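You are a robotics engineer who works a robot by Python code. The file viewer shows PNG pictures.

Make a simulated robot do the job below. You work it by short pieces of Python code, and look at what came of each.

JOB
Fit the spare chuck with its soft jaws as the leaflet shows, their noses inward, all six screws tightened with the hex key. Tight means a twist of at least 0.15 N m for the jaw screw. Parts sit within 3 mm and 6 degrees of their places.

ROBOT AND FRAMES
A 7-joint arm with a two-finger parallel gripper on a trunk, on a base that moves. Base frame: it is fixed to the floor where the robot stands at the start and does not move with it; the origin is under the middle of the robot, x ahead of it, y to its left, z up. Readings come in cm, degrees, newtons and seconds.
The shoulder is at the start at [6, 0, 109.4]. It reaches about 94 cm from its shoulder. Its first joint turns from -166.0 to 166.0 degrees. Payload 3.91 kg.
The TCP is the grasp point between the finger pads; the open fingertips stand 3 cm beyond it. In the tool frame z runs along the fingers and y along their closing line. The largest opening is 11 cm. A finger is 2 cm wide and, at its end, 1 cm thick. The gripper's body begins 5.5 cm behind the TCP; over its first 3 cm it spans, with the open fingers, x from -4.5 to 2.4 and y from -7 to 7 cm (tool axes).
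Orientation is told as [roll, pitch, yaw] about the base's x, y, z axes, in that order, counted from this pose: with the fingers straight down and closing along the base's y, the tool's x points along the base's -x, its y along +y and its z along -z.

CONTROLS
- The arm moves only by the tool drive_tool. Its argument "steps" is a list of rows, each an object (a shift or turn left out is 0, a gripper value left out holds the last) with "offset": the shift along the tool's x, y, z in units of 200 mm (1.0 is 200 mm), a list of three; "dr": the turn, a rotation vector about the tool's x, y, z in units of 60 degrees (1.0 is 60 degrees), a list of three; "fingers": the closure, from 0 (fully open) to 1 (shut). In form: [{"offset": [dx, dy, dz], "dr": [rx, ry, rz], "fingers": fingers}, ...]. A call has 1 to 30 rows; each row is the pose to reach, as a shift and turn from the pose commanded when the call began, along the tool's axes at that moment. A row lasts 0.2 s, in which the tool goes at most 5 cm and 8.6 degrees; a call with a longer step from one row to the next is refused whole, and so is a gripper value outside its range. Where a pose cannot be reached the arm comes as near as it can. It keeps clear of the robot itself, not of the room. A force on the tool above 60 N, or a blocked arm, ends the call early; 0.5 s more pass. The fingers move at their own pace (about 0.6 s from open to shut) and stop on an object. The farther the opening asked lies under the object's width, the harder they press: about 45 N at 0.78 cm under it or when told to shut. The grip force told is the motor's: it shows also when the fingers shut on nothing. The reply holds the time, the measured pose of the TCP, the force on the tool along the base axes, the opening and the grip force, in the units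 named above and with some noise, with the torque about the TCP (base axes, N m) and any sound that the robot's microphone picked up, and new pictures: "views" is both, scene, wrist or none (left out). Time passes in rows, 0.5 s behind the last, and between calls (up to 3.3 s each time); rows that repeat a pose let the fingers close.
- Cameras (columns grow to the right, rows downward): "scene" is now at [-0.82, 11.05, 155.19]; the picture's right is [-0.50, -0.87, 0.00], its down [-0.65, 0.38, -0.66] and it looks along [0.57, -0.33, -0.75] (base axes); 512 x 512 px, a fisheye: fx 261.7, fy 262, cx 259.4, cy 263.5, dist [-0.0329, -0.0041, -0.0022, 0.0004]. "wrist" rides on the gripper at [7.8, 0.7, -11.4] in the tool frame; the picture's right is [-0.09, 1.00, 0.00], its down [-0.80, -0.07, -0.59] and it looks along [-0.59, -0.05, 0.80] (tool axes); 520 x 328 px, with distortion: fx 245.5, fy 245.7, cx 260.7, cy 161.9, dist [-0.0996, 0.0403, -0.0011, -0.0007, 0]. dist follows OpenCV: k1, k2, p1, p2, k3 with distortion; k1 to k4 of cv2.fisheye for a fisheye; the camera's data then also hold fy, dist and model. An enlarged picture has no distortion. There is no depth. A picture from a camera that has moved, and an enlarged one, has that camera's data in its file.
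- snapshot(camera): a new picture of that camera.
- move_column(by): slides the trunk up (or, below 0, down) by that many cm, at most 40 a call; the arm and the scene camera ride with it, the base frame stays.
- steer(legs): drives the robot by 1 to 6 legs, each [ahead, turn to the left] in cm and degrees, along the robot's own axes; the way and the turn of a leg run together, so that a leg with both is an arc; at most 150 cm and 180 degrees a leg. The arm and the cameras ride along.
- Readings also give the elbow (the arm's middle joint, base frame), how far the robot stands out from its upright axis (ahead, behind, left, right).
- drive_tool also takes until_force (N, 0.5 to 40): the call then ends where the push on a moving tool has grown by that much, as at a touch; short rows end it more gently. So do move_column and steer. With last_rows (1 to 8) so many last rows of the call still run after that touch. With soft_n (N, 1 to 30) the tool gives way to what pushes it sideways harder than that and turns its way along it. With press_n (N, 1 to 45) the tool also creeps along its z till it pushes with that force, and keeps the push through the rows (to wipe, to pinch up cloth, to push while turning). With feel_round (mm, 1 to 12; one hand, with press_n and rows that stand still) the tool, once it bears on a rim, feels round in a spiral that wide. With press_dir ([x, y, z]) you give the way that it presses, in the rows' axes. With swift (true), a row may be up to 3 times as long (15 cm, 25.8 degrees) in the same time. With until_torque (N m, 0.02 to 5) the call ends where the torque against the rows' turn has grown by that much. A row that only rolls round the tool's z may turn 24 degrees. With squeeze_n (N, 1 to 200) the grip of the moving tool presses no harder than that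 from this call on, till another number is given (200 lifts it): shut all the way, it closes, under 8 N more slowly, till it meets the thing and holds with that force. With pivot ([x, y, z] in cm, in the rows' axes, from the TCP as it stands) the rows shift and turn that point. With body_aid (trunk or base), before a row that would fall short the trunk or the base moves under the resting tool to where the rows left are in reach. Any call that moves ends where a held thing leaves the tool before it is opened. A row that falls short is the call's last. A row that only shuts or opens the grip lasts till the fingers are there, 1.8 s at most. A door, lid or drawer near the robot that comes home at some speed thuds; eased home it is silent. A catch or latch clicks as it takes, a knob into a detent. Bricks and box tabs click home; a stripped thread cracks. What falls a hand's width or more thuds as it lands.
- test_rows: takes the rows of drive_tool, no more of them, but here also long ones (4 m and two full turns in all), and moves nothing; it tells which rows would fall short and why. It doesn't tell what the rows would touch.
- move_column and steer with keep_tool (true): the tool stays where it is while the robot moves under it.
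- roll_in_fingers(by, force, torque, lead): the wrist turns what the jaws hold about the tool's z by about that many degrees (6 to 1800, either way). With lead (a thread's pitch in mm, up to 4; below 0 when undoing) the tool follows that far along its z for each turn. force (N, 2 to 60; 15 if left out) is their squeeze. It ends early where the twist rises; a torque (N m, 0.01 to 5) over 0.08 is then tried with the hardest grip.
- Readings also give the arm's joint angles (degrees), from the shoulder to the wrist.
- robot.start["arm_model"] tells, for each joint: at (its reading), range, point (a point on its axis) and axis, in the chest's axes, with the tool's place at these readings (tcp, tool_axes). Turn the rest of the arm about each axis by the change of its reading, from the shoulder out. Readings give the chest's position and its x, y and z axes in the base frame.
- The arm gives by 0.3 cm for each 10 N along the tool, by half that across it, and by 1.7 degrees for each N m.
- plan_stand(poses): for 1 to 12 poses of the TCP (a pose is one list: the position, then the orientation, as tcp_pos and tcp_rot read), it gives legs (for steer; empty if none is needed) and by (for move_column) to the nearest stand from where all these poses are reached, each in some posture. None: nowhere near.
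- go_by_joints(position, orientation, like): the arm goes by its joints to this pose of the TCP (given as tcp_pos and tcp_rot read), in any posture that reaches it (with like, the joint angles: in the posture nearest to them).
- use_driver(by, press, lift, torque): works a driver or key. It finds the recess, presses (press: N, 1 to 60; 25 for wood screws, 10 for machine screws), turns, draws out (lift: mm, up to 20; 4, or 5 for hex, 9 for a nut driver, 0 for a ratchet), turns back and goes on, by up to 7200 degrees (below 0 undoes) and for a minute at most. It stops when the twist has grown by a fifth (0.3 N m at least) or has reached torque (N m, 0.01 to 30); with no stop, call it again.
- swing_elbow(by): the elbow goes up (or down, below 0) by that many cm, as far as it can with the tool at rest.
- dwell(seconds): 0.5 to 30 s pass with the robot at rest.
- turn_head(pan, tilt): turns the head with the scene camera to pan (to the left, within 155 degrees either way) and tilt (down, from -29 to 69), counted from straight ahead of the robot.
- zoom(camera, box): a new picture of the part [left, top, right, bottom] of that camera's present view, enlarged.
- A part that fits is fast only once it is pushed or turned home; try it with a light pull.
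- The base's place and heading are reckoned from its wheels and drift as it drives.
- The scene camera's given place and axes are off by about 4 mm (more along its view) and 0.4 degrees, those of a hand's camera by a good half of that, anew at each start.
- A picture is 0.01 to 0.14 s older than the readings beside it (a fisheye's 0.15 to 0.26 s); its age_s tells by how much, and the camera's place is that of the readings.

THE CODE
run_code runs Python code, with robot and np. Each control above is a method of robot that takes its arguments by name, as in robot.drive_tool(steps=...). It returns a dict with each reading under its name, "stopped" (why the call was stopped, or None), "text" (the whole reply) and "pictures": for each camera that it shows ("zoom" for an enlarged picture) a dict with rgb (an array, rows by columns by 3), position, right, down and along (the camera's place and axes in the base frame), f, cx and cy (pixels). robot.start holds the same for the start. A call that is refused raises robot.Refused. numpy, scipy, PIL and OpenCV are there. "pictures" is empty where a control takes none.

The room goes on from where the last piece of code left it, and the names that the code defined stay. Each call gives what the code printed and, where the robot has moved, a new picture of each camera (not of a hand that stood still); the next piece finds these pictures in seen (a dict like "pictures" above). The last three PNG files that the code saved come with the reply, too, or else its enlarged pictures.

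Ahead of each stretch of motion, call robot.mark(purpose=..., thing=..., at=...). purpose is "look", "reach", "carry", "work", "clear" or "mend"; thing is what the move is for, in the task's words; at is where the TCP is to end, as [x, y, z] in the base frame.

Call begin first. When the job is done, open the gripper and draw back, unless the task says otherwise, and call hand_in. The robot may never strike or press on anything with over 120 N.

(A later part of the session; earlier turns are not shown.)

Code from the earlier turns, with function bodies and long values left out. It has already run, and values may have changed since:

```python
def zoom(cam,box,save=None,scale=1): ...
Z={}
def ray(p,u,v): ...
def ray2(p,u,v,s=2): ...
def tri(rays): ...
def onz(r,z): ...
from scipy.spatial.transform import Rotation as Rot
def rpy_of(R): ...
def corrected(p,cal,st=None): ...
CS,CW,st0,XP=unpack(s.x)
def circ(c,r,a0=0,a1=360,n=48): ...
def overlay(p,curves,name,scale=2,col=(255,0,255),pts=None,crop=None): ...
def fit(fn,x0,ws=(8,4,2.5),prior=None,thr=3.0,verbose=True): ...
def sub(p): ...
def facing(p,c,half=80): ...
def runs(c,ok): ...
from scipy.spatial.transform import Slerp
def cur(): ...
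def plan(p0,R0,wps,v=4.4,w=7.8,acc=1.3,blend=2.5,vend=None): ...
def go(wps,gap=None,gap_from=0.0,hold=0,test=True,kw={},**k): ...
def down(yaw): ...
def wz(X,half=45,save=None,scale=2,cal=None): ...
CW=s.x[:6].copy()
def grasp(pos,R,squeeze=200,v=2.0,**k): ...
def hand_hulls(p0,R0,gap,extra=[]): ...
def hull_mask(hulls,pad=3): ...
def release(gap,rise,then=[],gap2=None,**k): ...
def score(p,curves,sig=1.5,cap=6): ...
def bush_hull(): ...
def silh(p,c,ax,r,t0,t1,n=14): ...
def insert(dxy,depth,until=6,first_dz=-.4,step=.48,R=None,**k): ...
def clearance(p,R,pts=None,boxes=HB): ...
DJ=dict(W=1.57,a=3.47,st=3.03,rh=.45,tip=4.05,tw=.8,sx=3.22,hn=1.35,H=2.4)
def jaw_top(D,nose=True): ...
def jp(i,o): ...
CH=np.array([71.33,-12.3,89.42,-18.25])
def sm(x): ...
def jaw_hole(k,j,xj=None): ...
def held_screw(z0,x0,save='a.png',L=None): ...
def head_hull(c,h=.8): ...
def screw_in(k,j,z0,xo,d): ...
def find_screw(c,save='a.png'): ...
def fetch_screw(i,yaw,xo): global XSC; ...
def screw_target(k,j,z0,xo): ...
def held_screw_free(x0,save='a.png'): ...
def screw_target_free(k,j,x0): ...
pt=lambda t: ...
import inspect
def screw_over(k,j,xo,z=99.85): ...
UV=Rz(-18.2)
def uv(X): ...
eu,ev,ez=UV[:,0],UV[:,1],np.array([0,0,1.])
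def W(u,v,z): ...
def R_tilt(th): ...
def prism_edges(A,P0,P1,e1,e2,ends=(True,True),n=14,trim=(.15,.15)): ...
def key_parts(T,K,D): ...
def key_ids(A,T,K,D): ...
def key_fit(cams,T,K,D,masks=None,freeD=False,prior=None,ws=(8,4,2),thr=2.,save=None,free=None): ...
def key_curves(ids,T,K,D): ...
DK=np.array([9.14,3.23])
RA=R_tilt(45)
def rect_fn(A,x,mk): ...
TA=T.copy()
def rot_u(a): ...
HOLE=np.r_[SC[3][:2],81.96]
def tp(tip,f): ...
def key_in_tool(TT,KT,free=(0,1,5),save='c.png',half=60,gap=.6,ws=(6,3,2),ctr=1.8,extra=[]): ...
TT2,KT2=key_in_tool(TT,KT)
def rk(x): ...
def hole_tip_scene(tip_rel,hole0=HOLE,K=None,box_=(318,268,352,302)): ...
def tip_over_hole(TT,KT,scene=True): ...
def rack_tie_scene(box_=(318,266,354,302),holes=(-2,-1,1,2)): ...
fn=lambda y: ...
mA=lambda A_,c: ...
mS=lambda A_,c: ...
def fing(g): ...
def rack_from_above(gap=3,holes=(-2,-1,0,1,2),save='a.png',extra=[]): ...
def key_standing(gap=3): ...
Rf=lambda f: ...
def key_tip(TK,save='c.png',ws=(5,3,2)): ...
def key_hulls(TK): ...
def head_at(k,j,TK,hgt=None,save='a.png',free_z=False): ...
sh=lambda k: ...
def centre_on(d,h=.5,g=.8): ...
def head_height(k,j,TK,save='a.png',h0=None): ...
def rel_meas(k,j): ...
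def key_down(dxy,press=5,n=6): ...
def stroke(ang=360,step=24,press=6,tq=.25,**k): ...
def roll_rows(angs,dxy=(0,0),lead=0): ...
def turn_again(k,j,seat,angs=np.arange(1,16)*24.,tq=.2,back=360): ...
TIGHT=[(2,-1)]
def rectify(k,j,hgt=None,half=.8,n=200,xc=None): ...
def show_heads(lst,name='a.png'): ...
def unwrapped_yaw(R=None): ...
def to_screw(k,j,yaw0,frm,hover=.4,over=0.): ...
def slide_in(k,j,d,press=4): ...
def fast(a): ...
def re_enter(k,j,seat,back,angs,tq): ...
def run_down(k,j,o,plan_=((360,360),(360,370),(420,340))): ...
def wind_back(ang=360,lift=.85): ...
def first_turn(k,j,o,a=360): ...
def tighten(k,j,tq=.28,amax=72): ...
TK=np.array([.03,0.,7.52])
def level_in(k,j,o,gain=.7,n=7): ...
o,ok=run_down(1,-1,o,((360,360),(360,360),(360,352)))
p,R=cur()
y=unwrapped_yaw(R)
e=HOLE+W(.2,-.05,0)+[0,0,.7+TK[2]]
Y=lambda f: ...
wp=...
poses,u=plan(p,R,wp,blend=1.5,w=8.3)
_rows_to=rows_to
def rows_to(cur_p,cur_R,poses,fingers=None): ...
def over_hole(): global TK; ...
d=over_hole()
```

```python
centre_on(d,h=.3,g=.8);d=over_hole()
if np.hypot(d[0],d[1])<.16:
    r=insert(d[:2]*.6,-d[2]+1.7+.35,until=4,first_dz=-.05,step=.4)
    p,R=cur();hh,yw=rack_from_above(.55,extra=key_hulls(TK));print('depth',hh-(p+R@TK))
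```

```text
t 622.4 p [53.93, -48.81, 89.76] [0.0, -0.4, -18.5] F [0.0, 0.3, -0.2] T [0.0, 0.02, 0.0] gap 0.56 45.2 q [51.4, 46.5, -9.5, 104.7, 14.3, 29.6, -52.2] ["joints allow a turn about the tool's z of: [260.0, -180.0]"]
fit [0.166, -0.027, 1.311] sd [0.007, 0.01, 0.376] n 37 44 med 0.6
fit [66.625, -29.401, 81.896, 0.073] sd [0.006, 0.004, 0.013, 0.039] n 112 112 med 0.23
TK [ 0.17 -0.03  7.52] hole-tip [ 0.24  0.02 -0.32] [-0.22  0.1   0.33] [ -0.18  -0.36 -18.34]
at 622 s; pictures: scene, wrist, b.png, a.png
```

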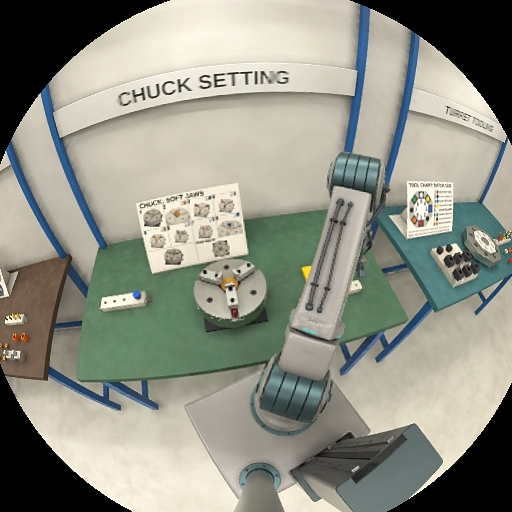

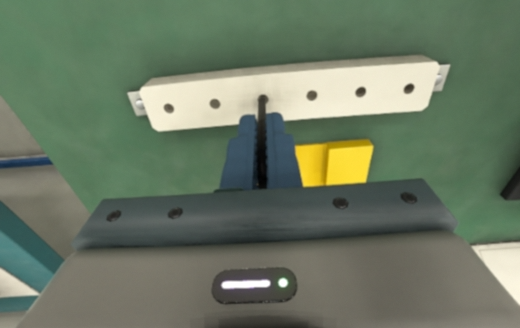

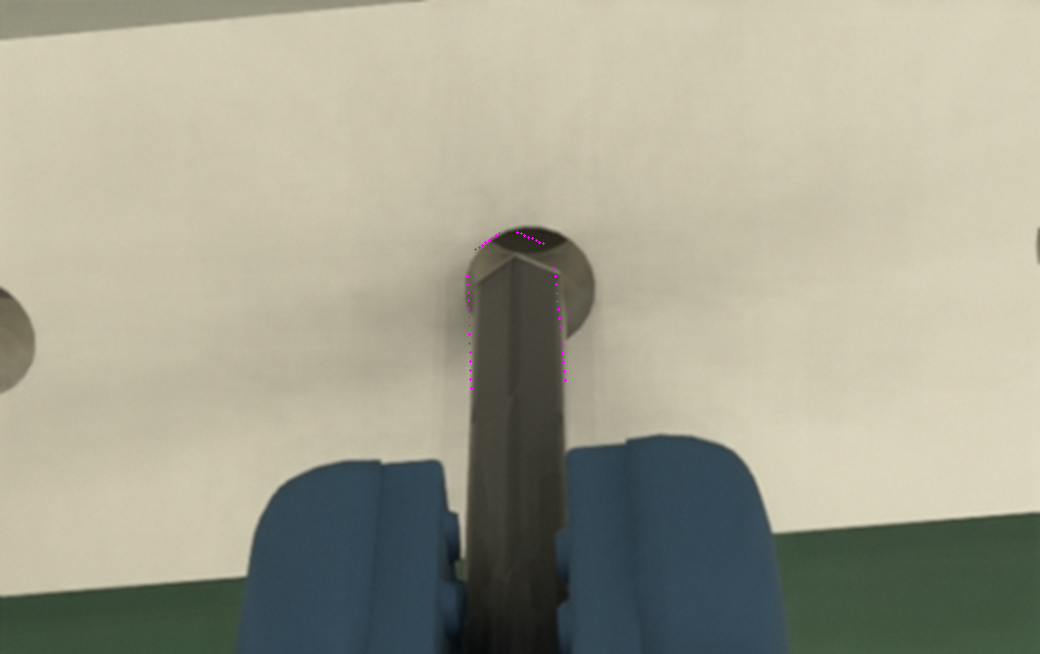

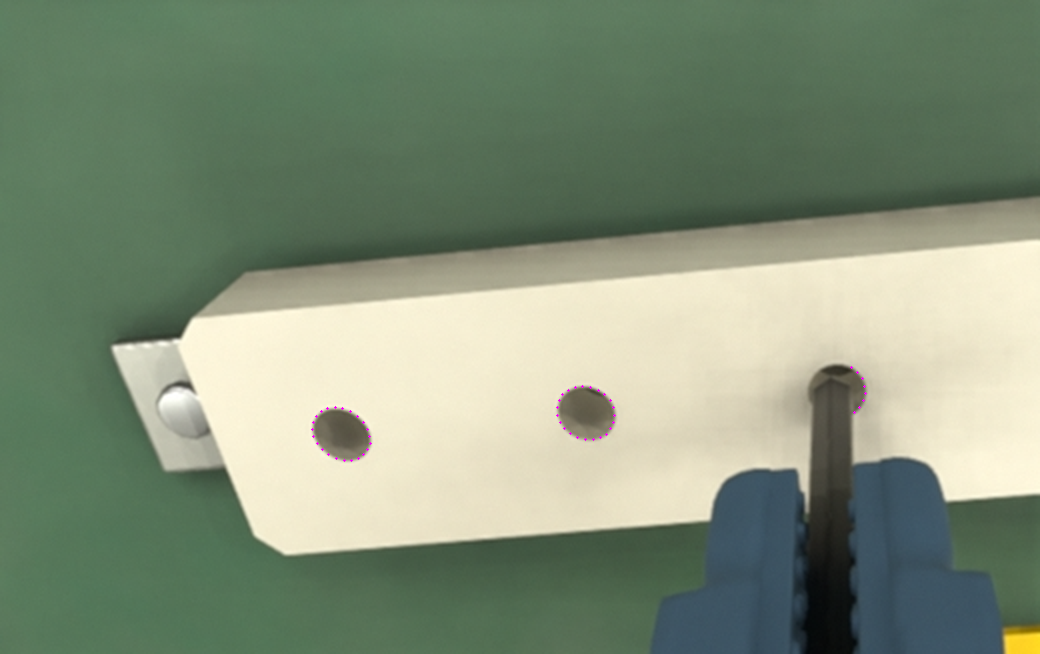

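```python
TK=np.array([-.03,.01,7.52]);p,R=cur();dd=R@np.array([-.01,.05,0])
r=insert(dd[:2],.33+1.7+.35,until=4,first_dz=-.05,step=.4)
p,R=cur();hh,yw=rack_from_above(.55,extra=key_hulls(TK));print('depth',hh-(p+R@TK))
```

```text
t 624.5 p [54.03, -48.63, 87.88] [-0.1, -0.3, -18.4] F [-0.2, 0.9, 1.3] T [0.0, 0.0, 0.02] gap 0.56 45.1 q [51.7, 48.9, -8.8, 104.2, 14.6, 27.6, -52.3] ["joints allow a turn about the tool's z of: [260.0, -180.0]", "stopped in row 7: the force on the tool changed by as much as was asked; the commanded pose now lies on the row's line, as far along as the tool got"]
went [ 0.04  0.08 -1.82] at [ 54.04 -48.67  87.92] [ -0.26  -0.45 -18.45]
fit [66.581, -29.469, 82.042, -0.018] sd [0.006, 0.004, 0.011, 0.036] n 104 104 med 0.23
depth [-0.07 -0.06  1.64]
at 624 s; pictures: scene, wrist, a.png
```

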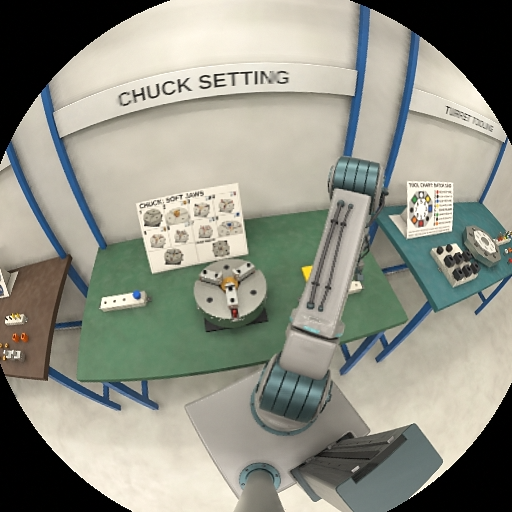

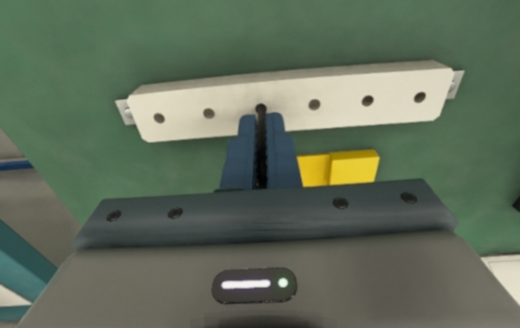

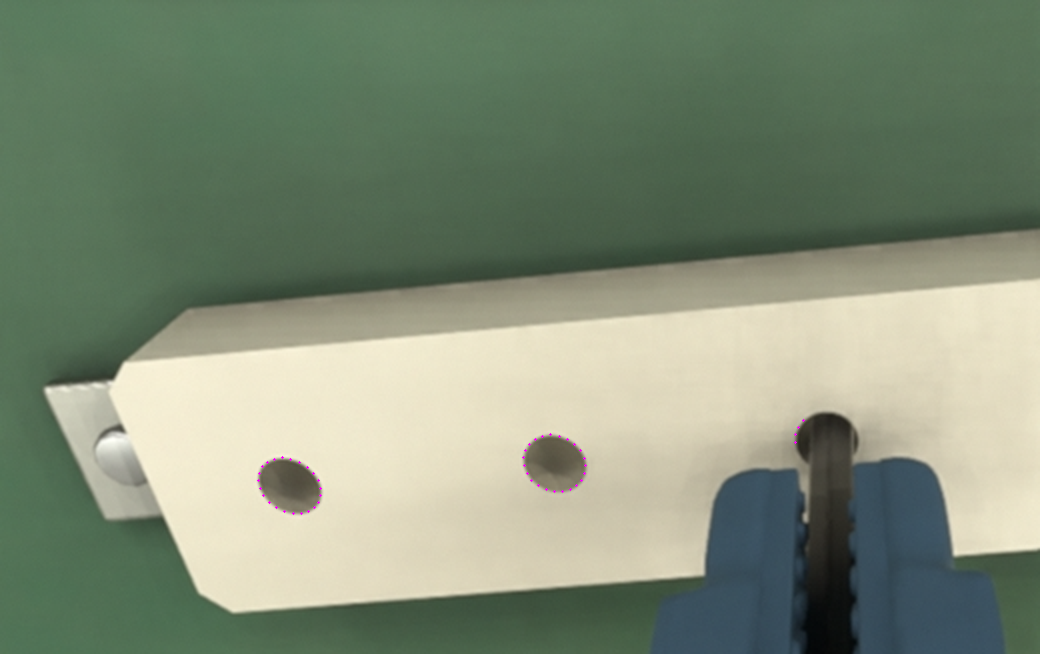

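```python
p,R=cur()
a0=np.sin(np.radians(7))*eu+np.cos(np.radians(7))*ez;b0=np.cross(ev,a0);KS=np.stack([a0,b0,np.cross(a0,b0)],1);TS=HOLE-eu*.1-ez*1.72
KP=np.r_[[TS+a0*t for t in np.linspace(1.7,9.14,20)],[TS+a0*9.14+b0*t for t in np.linspace(0,3.23,10)]]+W(.15,-.15,.1)
RB2=KS@KT2.T;pb=TS+W(.1,-.3,.2)-RB2@TT2;print(rpy_of(RB2),pb)
sl=Slerp([0,1],Rot.from_matrix([R,RB2]));Rf=lambda f:sl([f]).as_matrix()[0]
pre=pb-RB2[:,2]*4.2
wp=[(p+[0,0,5.8],R),(p+W(.4,1.5,6.8),Rf(.3)),(pre+W(0,.8,3.2),Rf(.8)),(pre,RB2)]
poses,u=plan(p,R,wp,blend=2.5);cl=np.round([clearance(a,b,KP,fing(3)).min() for a,b in poses],2);print(len(poses),cl)
robot.mark(purpose='reach',thing='hex key',at=pb.round(1).tolist())
if cl.min()>1.0:
    r=release(3.0,5.8,wp[1:],blend=2.5)
    p,R=cur();z=wz(TS+[0,0,4],110,'a.png');zoom('scene',[318,262,358,302],'b.png');
```

```text
[ -10.65  -44.35 -100.98] [ 55.2  -47.42  86.85]
18 [1.25 1.26 1.73 2.09 2.35 2.64 2.76 2.64 2.59 2.64 2.78 3.   3.22 2.73 2.35 2.09 2.01 2.  ]
t 629.0 p [56.46, -44.81, 89.5] [-11.1, -44.2, -100.3] F [-0.1, 0.3, -0.5] T [-0.04, 0.01, 0.02] gap 3.03 0.0 q [-11.2, 76.6, -61.1, 115.9, 53.1, 17.4, 34.6] ["joints allow a turn about the tool's z of: [150.0, -320.0]"]
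at 629 s; pictures: scene, wrist, a.png, b.png
```

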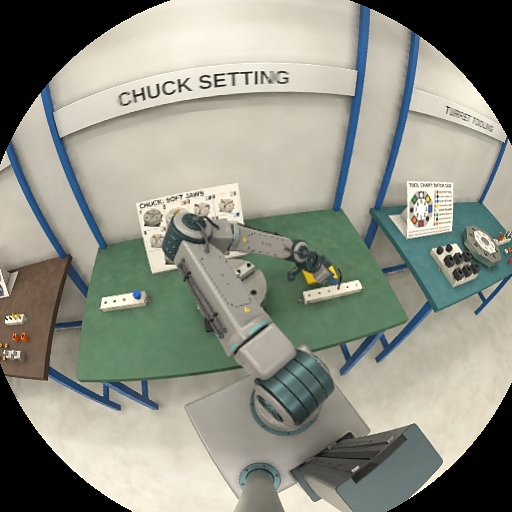

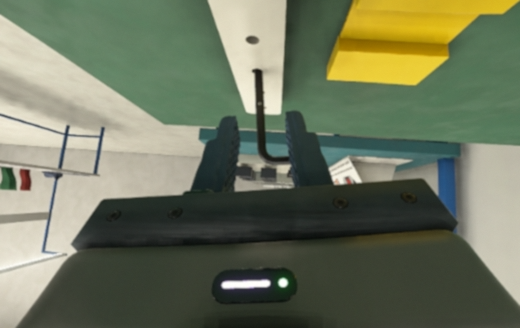

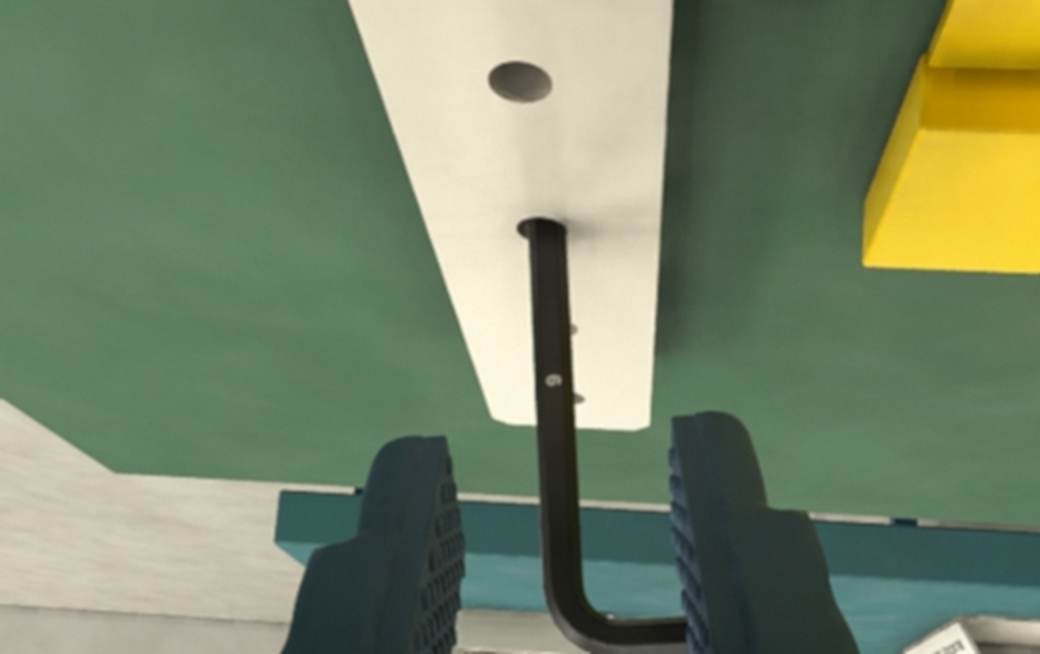

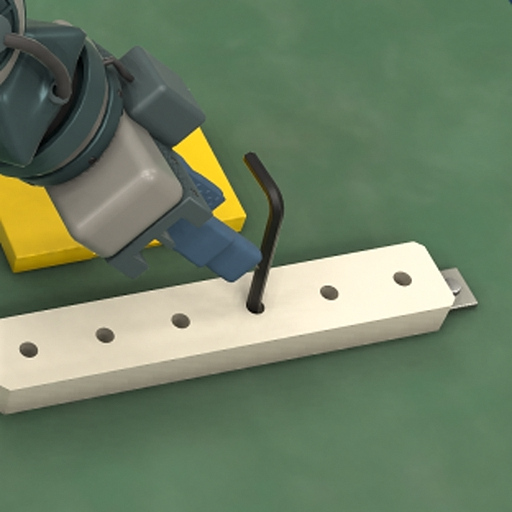

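```python
S=rack_tie_scene()
p,R=cur();A=corrected(wz(TS+[0,0,4],110),CW)
kh=np.r_[circ(TS+a0*1.7,.5,n=12),circ(TS+a0*9,.5,n=12)];mk=hull_mask([kh]+hand_hulls(p,R,3),pad=2)
x0=np.r_[uv(HOLE)];best=max((score(A,rk(np.r_[x0+[a,b,c],2.07])[:2],3),a,b,c) for a in np.arange(-.4,.41,.1) for b in np.arange(-.5,.51,.1) for c in np.arange(-.3,.31,.06));x0+=best[1:]
sel=[(i,a,b) for i,k in enumerate(rk(np.r_[x0,2.07])) for a,b in runs(k,mk(A,k))]
fn=lambda y:(lambda al:[(A,[al[i][a:b] for i,a,b in sel])])(rk(np.r_[y,2.072]))
x=fit(fn,x0,ws=(8,4,2));shf=HOLE-W(*x);print('wrist shift',uv(shf));A['position']=A['position']+shf
hm=hull_mask(hand_hulls(p+shf,R,3),pad=1)
mA=lambda A_,c:hm(A_,c)&(c[:,2]>82.3);mS=lambda A_,c:hm(A_,c)&(c[:,2]>82.6)
TS2,KS2,_=key_fit([A,S],TS,KS,DK,masks=[mA,mS],ws=(10,5,2.5),save=['a.png','b.png'],prior=[.1,.2,.2,10,5,5]);print(uv(TS2),UV.T@KS2,np.degrees(np.arcsin(UV.T@KS2[:,0])))
print('key in tool',R.T@(TS2-shf-p),R.T@KS2,'want',TT2,KT2)
```

```text
fit [66.25, -29.461] sd [0.008, 0.008] n 96 96 med 0.28
fit [66.429, -29.676, 82.118] sd [0.005, 0.028, 0.019] n 70 70 med 0.1
wrist shift [-0.05  0.22 -0.16]
fit [0.007, -0.035, 0.004, -2.78, -1.976, 0.274] sd [0.017, 0.029, 0.033, 0.714, 0.352, 0.308] n 130 130 med 0.54
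[ 66.24 -29.46  80.25] [[ 0.13  0.99  0.04]
 [ 0.03 -0.05  1.  ]
 [ 0.99 -0.13 -0.04]] [ 7.32  1.97 82.42]
key in tool [ 3.21 -0.11  9.99] [[-0.68 -0.04  0.73]
 [-0.01  1.    0.05]
 [-0.73  0.03 -0.68]] want [ 3.18 -0.01  5.96] [[-0.7  -0.    0.71]
 [-0.01  1.   -0.  ]
 [-0.71 -0.01 -0.7 ]]
at 629 s; pictures: a.png, b.png
```

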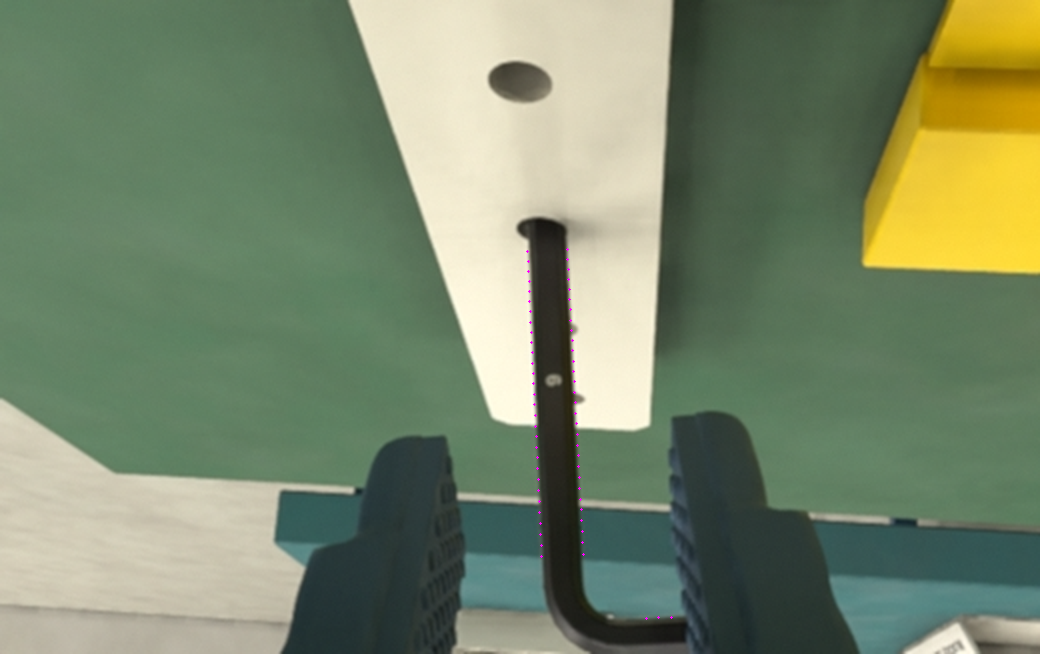

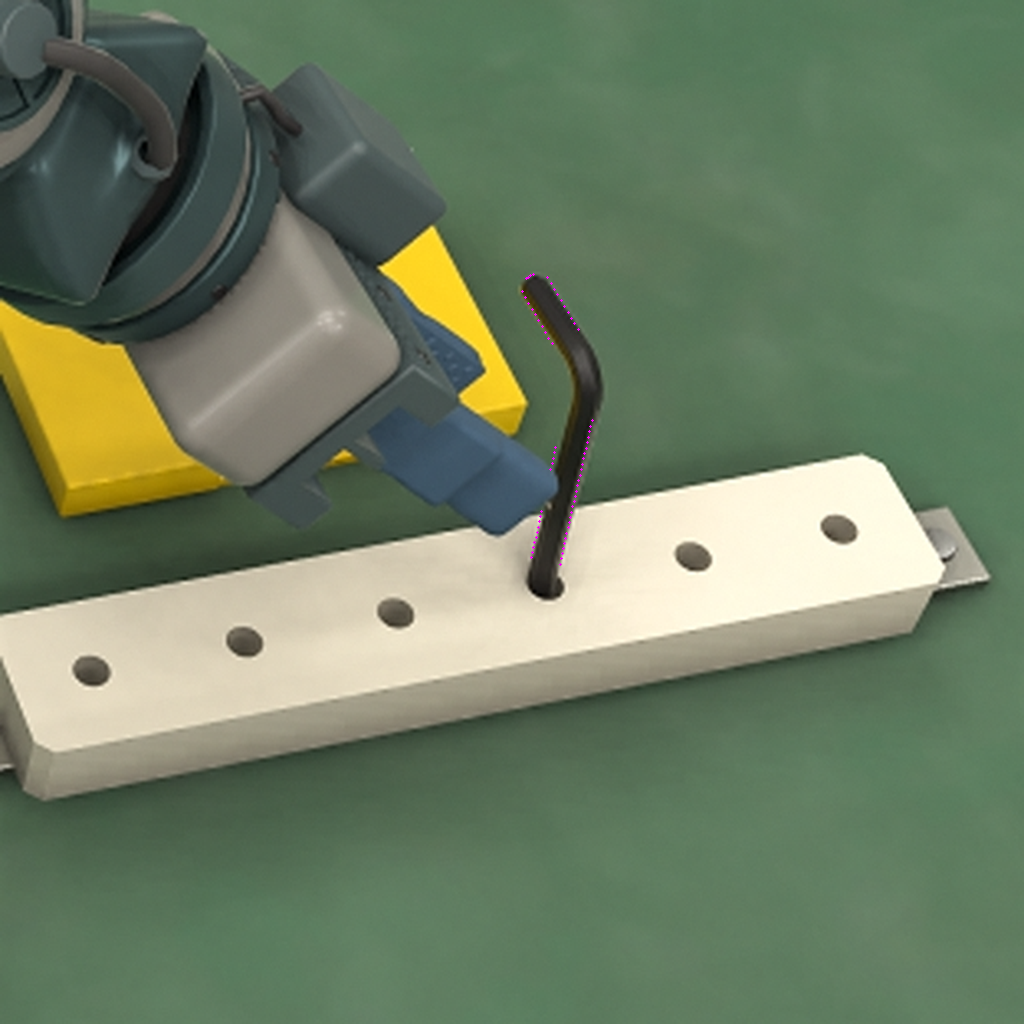

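```python
Rn=KS2@KT2.T;pn=TS2-shf-Rn@TT2;print(pn-p,rpy_of(Rn))
r=grasp(pn,Rn)
p,R=cur();A=corrected(wz(TS+[0,0,4],80,'a.png'),CW)
S=rack_tie_scene();hm=hull_mask(hand_hulls(p+shf,R,.6),pad=1)
TS3,KS3,_=key_fit([S],TS2,KS2,DK,masks=[lambda A_,c:hm(A_,c)&(c[:,2]>82.6)],ws=(6,3,2),save=['b.png'],free=[3,4,5],prior=[10,5,5]);print(R.T@KS3,R.T@(TS3-shf-p))
```

```text
[-1.2  -2.34 -2.93] [ -11.4   -46.61 -102.97]
t 630.8 p [55.35, -47.23, 86.67] [-11.4, -46.7, -103.0] F [0.9, -1.7, 0.3] T [-0.08, -0.08, 0.02] gap 0.55 45.2 q [-8.3, 83.1, -60.6, 111.9, 54.4, 17.3, 38.6] ['mean force: [0.52, -0.24, 0.08]', "joints allow a turn about the tool's z of: [150.0, -320.0]"]
fit [66.264, -29.435] sd [0.008, 0.008] n 96 96 med 0.3
fit [3.91, 0.551, -0.106] sd [1.225, 0.3, 0.226] n 13 13 med 0.03
[[-0.71  0.04  0.7 ]
 [-0.01  1.   -0.07]
 [-0.7  -0.06 -0.71]] [ 3.27 -0.01  5.83]
at 631 s; pictures: scene, wrist, a.png, b.png
```

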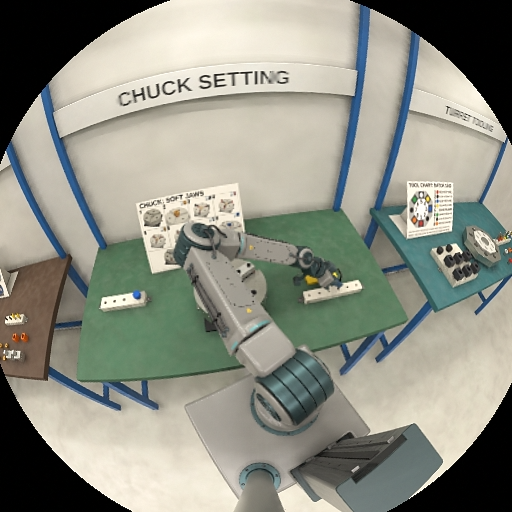

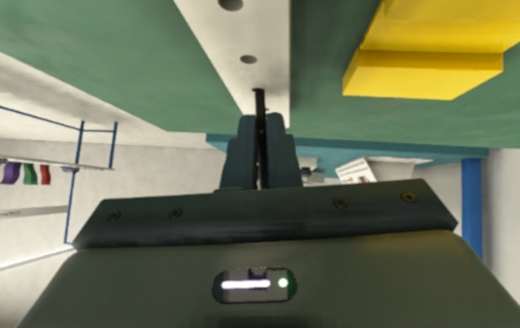

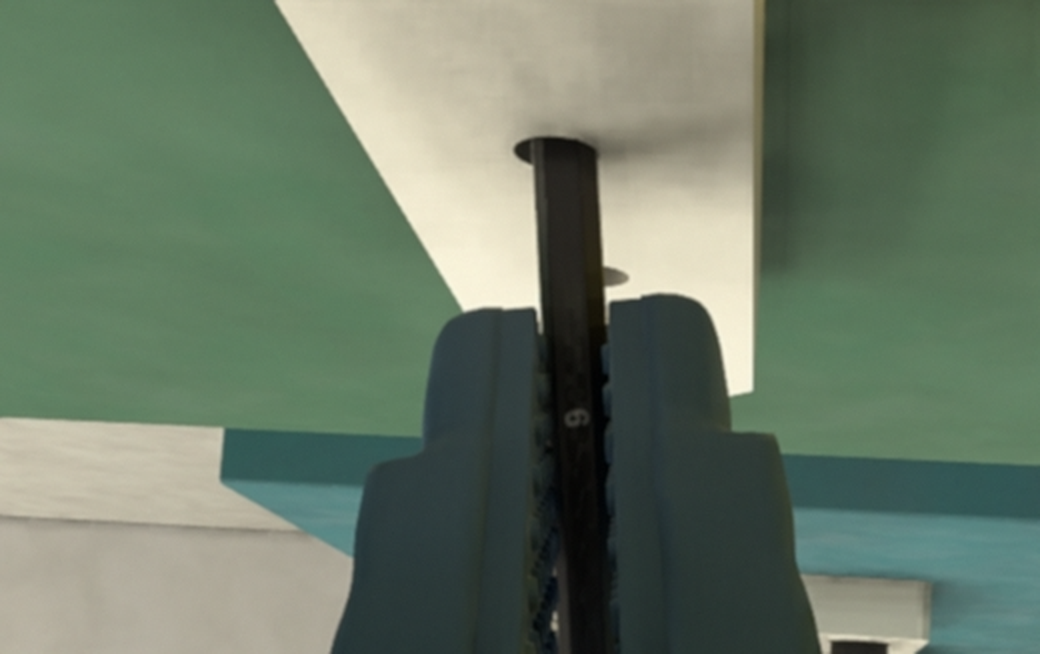

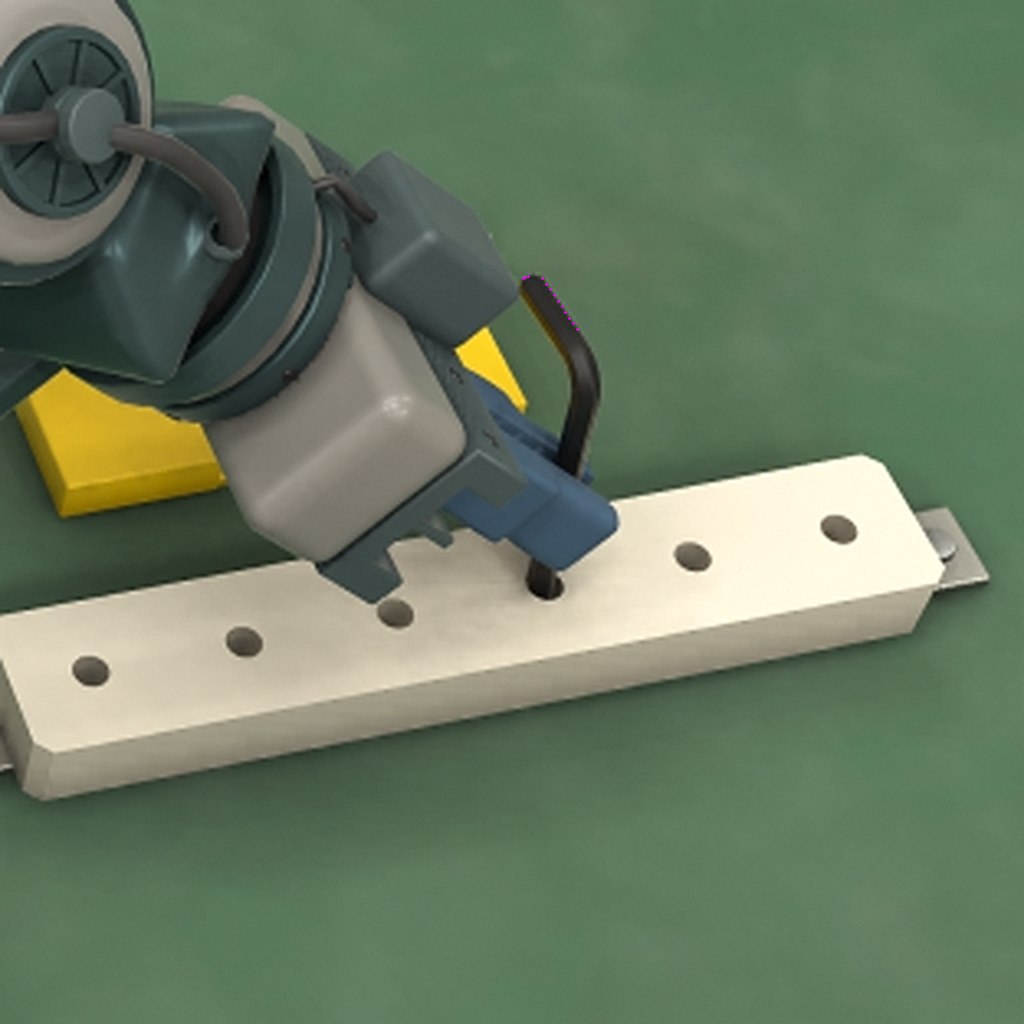

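```python
p,R=cur();TT3=np.array([3.24,-.01,5.88]);T=p+R@TT3;ak=(R@KT2)[:,0]
sl=Slerp([0,1],Rot.from_matrix([R,RA]))
def tp(tip,f):
    Rr=sl([f]).as_matrix()[0];return (tip-Rr@TT3,Rr)
e=TA+[0,0,1.2]
wp=[tp(T+ak*3.4,0),tp(T*.7+e*.3+[0,0,4.6],.33),tp(T*.3+e*.7+[0,0,4],.7),tp(e+[0,0,1.8],1),tp(e,1)]
poses,u=plan(p,R,wp,blend=1.5);print(len(poses),np.round([uv(a+b@TT3) for a,b in poses],1).tolist(),[round(float(min((a+b@np.array([x,0,3]))[2] for x in(-1,1))),1) for a,b in poses])
robot.mark(purpose='carry',thing='hex key',at=(wp[-1][0]-[0,0,1.2]).round(1).tolist())
r=go(wp,blend=1.5,hold=1)
p,R=cur();z=wz(W(76.3,-22,81.15),110);A=corrected(z,CW)
x=fit(lambda x:[(A,rect_fn(A,x,None))],[72.3,-18.9,81.2],ws=(12,6,2));overlay(A,rect_fn(A,x,None),'a.png')
TT4,KT4=key_in_tool(TT3,KT2,save='b.png');print(TT4,'tip rel rest',uv(p+R@TT4)-x,'was [2.53 -1.64 0.33]',rpy_of(R));zoom('scene',[296,246,346,296],'c.png');
```

```text
17 [[66.4, -29.7, 81.2], [66.7, -29.6, 83.2], [67.1, -29.1, 84.0], [67.6, -28.5, 84.4], [68.2, -27.8, 84.9], [68.7, -27.2, 85.5], [69.4, -26.3, 85.6], [70.1, -25.4, 85.6], [70.9, -24.6, 85.7], [71.7, -23.8, 85.9], [72.4, -23.1, 85.9], [73.1, -22.2, 85.5], [73.8, -21.5, 85.1], [74.3, -21.0, 84.8], [74.6, -20.7, 84.6], [74.8, -20.6, 83.4], [74.8, -20.6, 82.8]] [84.7, 86.7, 87.6, 88.0, 88.4, 88.9, 88.9, 88.6, 88.2, 87.8, 87.2, 86.1, 85.1, 84.3, 83.7, 82.4, 81.8]
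t 634.6 p [62.68, -48.86, 84.61] [0.1, 45.4, -108.1] F [1.0, 0.2, -0.2] T [0.02, 0.0, 0.0] gap 0.55 44.7 q [47.5, 78.4, -29.3, 61.4, 57.5, 91.4, 19.3] ["joints allow a turn about the tool's z of: [150.0, -240.0]"]
fit [72.337, -19.072, 81.203] sd [0.005, 0.014, 0.019] n 42 42 med 0.12
fit [0.049, -0.007, 0.15] sd [0.006, 0.008, 0.215] n 44 44 med 0.57
[ 3.21 -0.02  5.85] tip rel rest [ 2.3  -1.39  1.57] was [2.53 -1.64 0.33] [   0.07   45.27 -108.1 ]
at 635 s; pictures: scene, wrist, a.png, b.png, c.png
```

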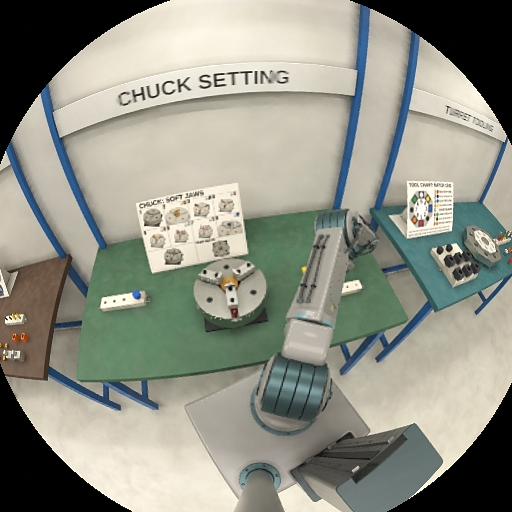

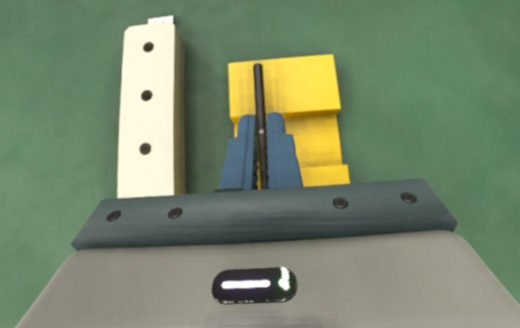

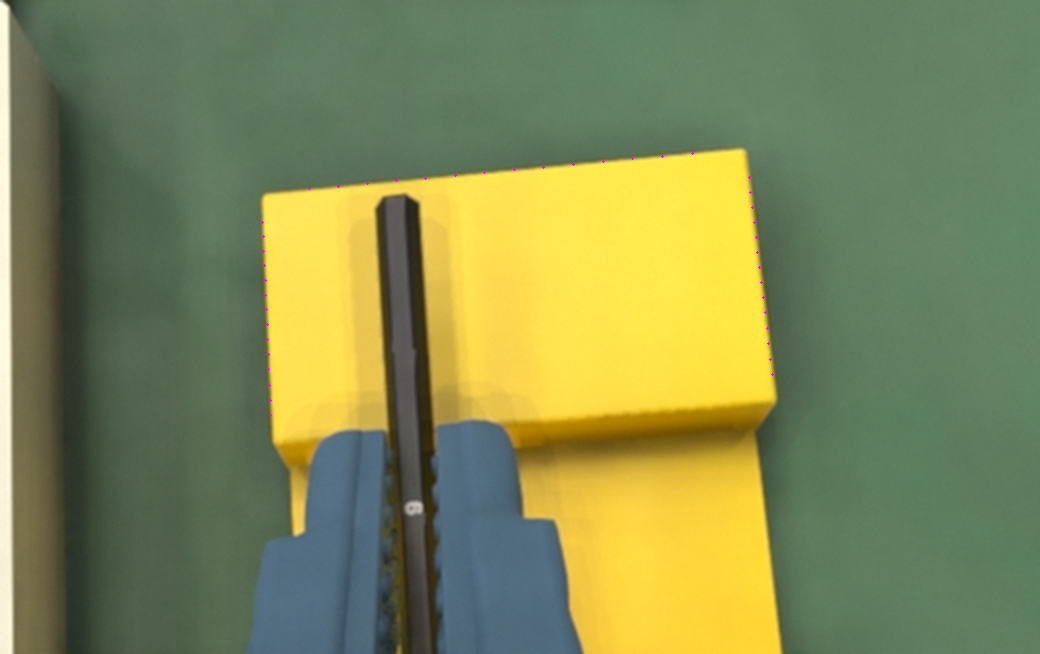

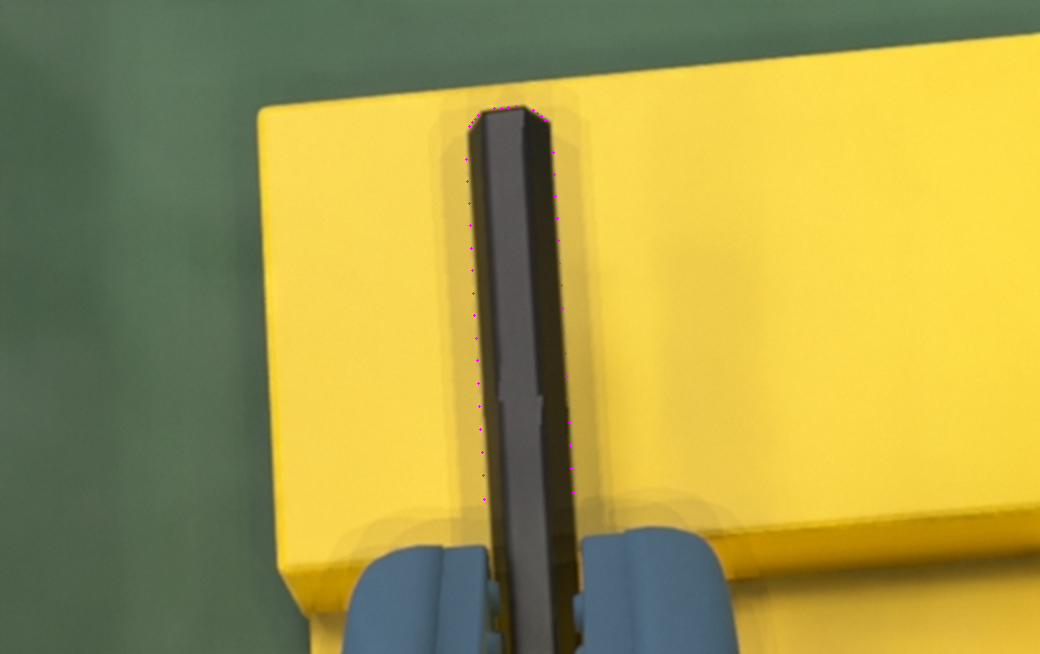

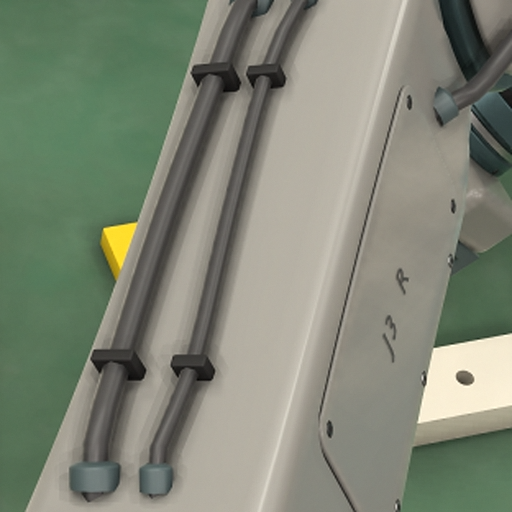

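```python
dd=W(.18,-.22,0)
r=insert(dd[:2],1.24+.3,until=3,first_dz=-.3,step=.3)
p,R=cur();z=wz(W(76.3,-22,81.15),110);A=corrected(z,CW)
x=fit(lambda x:[(A,rect_fn(A,x,None))],[72.3,-19,81.2],ws=(12,6,2));overlay(A,rect_fn(A,x,None),'a.png');print('tip rel rest',uv(p+R@TT4)-x)
print({k:np.round(v,2) for k,v in XP.items()});print(DJ);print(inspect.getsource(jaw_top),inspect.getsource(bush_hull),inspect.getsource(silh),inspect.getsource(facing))
Z['s4_plug']=sub(zoom('scene',[112,275,162,325],'c.png'))
```

```text
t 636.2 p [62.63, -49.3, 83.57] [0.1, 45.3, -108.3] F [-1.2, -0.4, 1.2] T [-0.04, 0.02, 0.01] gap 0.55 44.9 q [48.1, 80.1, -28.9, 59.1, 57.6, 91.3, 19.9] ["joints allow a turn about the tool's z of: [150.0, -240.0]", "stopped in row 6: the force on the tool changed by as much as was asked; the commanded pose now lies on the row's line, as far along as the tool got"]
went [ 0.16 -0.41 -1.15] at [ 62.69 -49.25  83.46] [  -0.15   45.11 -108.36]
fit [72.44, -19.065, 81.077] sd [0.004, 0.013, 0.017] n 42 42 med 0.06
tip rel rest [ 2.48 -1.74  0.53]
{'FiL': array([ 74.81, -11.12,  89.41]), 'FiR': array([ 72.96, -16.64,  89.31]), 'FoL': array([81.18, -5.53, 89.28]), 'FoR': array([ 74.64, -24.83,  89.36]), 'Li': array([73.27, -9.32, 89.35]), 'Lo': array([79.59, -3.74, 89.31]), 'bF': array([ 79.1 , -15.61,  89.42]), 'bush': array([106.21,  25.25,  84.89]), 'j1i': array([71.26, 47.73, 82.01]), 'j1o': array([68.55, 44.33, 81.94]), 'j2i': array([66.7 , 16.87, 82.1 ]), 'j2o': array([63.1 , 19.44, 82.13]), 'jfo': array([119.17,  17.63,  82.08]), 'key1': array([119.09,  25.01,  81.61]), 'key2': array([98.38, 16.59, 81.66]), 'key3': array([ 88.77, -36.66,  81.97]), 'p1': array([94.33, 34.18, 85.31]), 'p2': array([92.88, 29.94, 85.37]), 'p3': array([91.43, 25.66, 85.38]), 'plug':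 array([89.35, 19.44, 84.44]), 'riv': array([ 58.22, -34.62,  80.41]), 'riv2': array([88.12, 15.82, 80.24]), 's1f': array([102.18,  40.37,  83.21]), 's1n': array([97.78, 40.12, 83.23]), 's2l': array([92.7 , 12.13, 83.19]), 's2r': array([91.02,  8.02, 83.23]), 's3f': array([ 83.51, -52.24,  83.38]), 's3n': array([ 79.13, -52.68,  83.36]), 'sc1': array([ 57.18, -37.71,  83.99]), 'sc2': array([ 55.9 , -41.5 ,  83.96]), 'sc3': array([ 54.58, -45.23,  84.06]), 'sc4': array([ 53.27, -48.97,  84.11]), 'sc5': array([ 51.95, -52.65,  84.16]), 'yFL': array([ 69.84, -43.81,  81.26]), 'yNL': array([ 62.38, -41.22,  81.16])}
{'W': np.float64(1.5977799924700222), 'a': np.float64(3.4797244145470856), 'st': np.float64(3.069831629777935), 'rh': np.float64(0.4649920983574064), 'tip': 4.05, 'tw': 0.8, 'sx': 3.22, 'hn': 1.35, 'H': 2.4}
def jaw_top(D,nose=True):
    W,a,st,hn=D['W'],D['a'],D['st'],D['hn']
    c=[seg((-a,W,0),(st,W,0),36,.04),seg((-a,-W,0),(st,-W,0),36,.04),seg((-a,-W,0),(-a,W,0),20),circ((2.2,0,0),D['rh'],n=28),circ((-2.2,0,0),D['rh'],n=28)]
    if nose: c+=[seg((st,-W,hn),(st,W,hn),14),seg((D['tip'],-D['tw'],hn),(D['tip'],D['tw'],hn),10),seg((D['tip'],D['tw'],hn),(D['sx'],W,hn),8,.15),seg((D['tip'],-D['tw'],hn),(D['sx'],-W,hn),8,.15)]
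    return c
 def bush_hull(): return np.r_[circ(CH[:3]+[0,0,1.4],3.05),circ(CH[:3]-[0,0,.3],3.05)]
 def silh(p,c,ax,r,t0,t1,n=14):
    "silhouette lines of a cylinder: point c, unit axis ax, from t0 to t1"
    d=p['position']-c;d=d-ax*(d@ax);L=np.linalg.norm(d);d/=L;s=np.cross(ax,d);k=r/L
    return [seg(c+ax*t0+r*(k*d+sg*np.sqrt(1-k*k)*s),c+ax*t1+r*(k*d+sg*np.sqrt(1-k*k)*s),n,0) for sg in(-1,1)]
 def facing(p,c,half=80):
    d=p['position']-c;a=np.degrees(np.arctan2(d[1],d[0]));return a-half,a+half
at 636 s; pictures: scene, wrist, a.png, c.png
```

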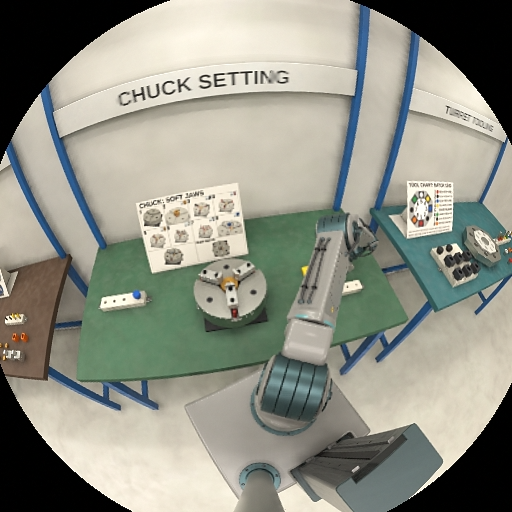

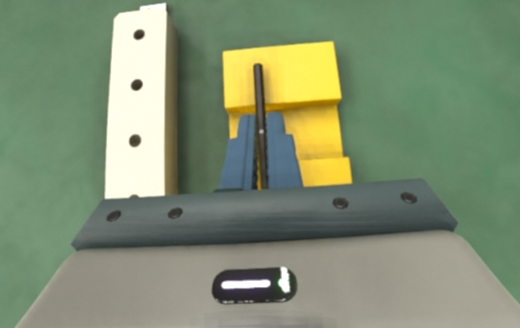

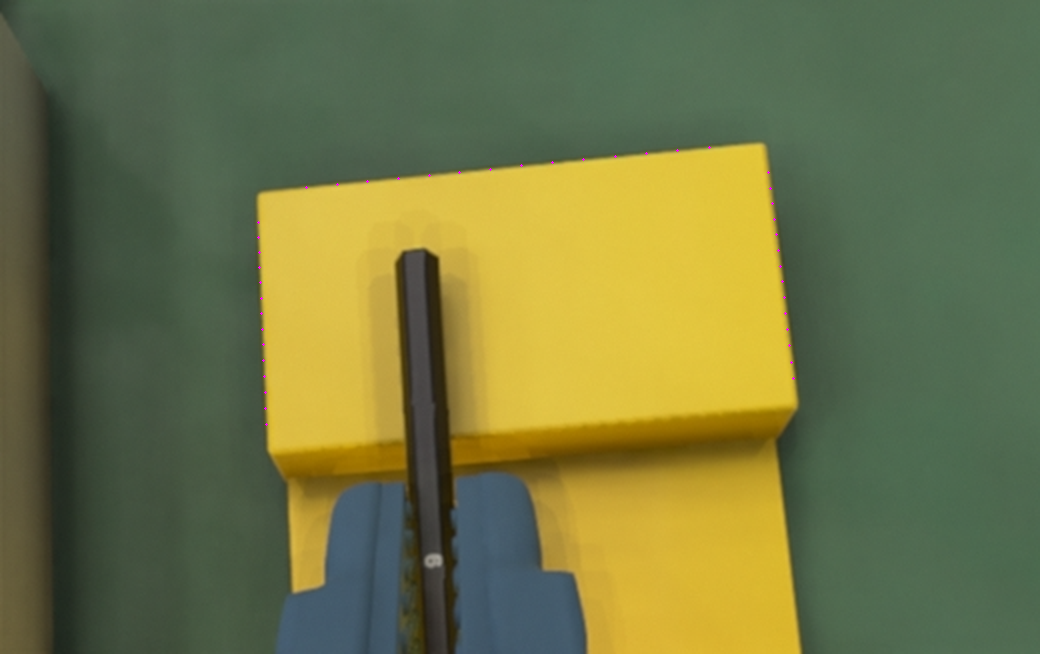

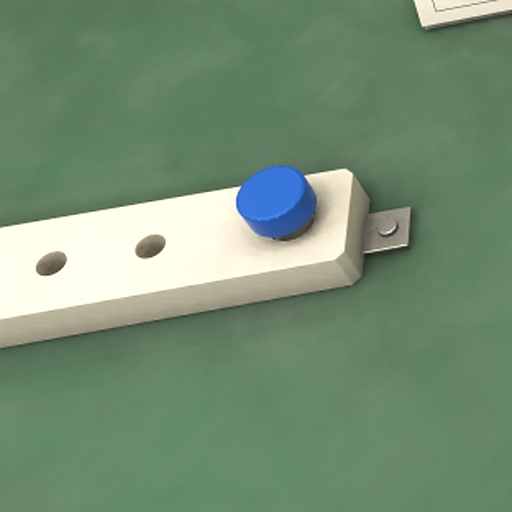

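```python
AP=corrected(Z['w4_plug'],CW);SP=corrected(Z['s4_plug'],CS)
Xp,e=tri([ray2(AP,464,380),ray(SP,274,194)]);print(Xp,e)
def plug_curves(A,c,Rp,hp,ch=.1):
    c=np.array(c);a0,a1=facing(A,c,86)
    return [circ(c-[0,0,ch*.5],Rp-ch*.3,a0+180,a1+180,30),circ(c-[0,0,hp-ch*.5],Rp-ch*.3,a0,a1,30),circ(c,Rp-ch,a0,a1,30)]+silh(A,c,-ez,Rp,.2,hp-.2,8)
for A,nm in((AP,'a.png'),(SP,'b.png')):
    fn=lambda x:[(A,plug_curves(A,[x[0],x[1],Xp[2]],x[2],x[3]))]
    x=fit(fn,[Xp[0],Xp[1],1.5,1.5],ws=(14,8,4,2));overlay(*fn(x)[0],nm)
for q in [(693,322),(553,209),(660,247)]: print(q,onz(ray2(AP,*q),81.96)-np.r_[Xp[:2],81.96])
zoom('scene',[212,218,248,254],'c.png',scale=2);
```

```text
[89.25 20.46 84.27] [0.18936228265643468, 0.18936228265642657]
fit [89.367, 20.798, 1.568, 1.716] sd [0.006, 0.006, 0.004, 0.01] n 104 106 med 0.45
fit [89.188, 20.486, 1.641, 1.953] sd [0.01, 0.01, 0.007, 0.029] n 98 106 med 0.45
(693, 322) [-1.01 -0.39  0.  ]
(553, 209) [ 0.94 -0.69  0.  ]
(660, 247) [-0.22 -1.18  0.  ]
at 636 s; pictures: a.png, b.png, c.png
```

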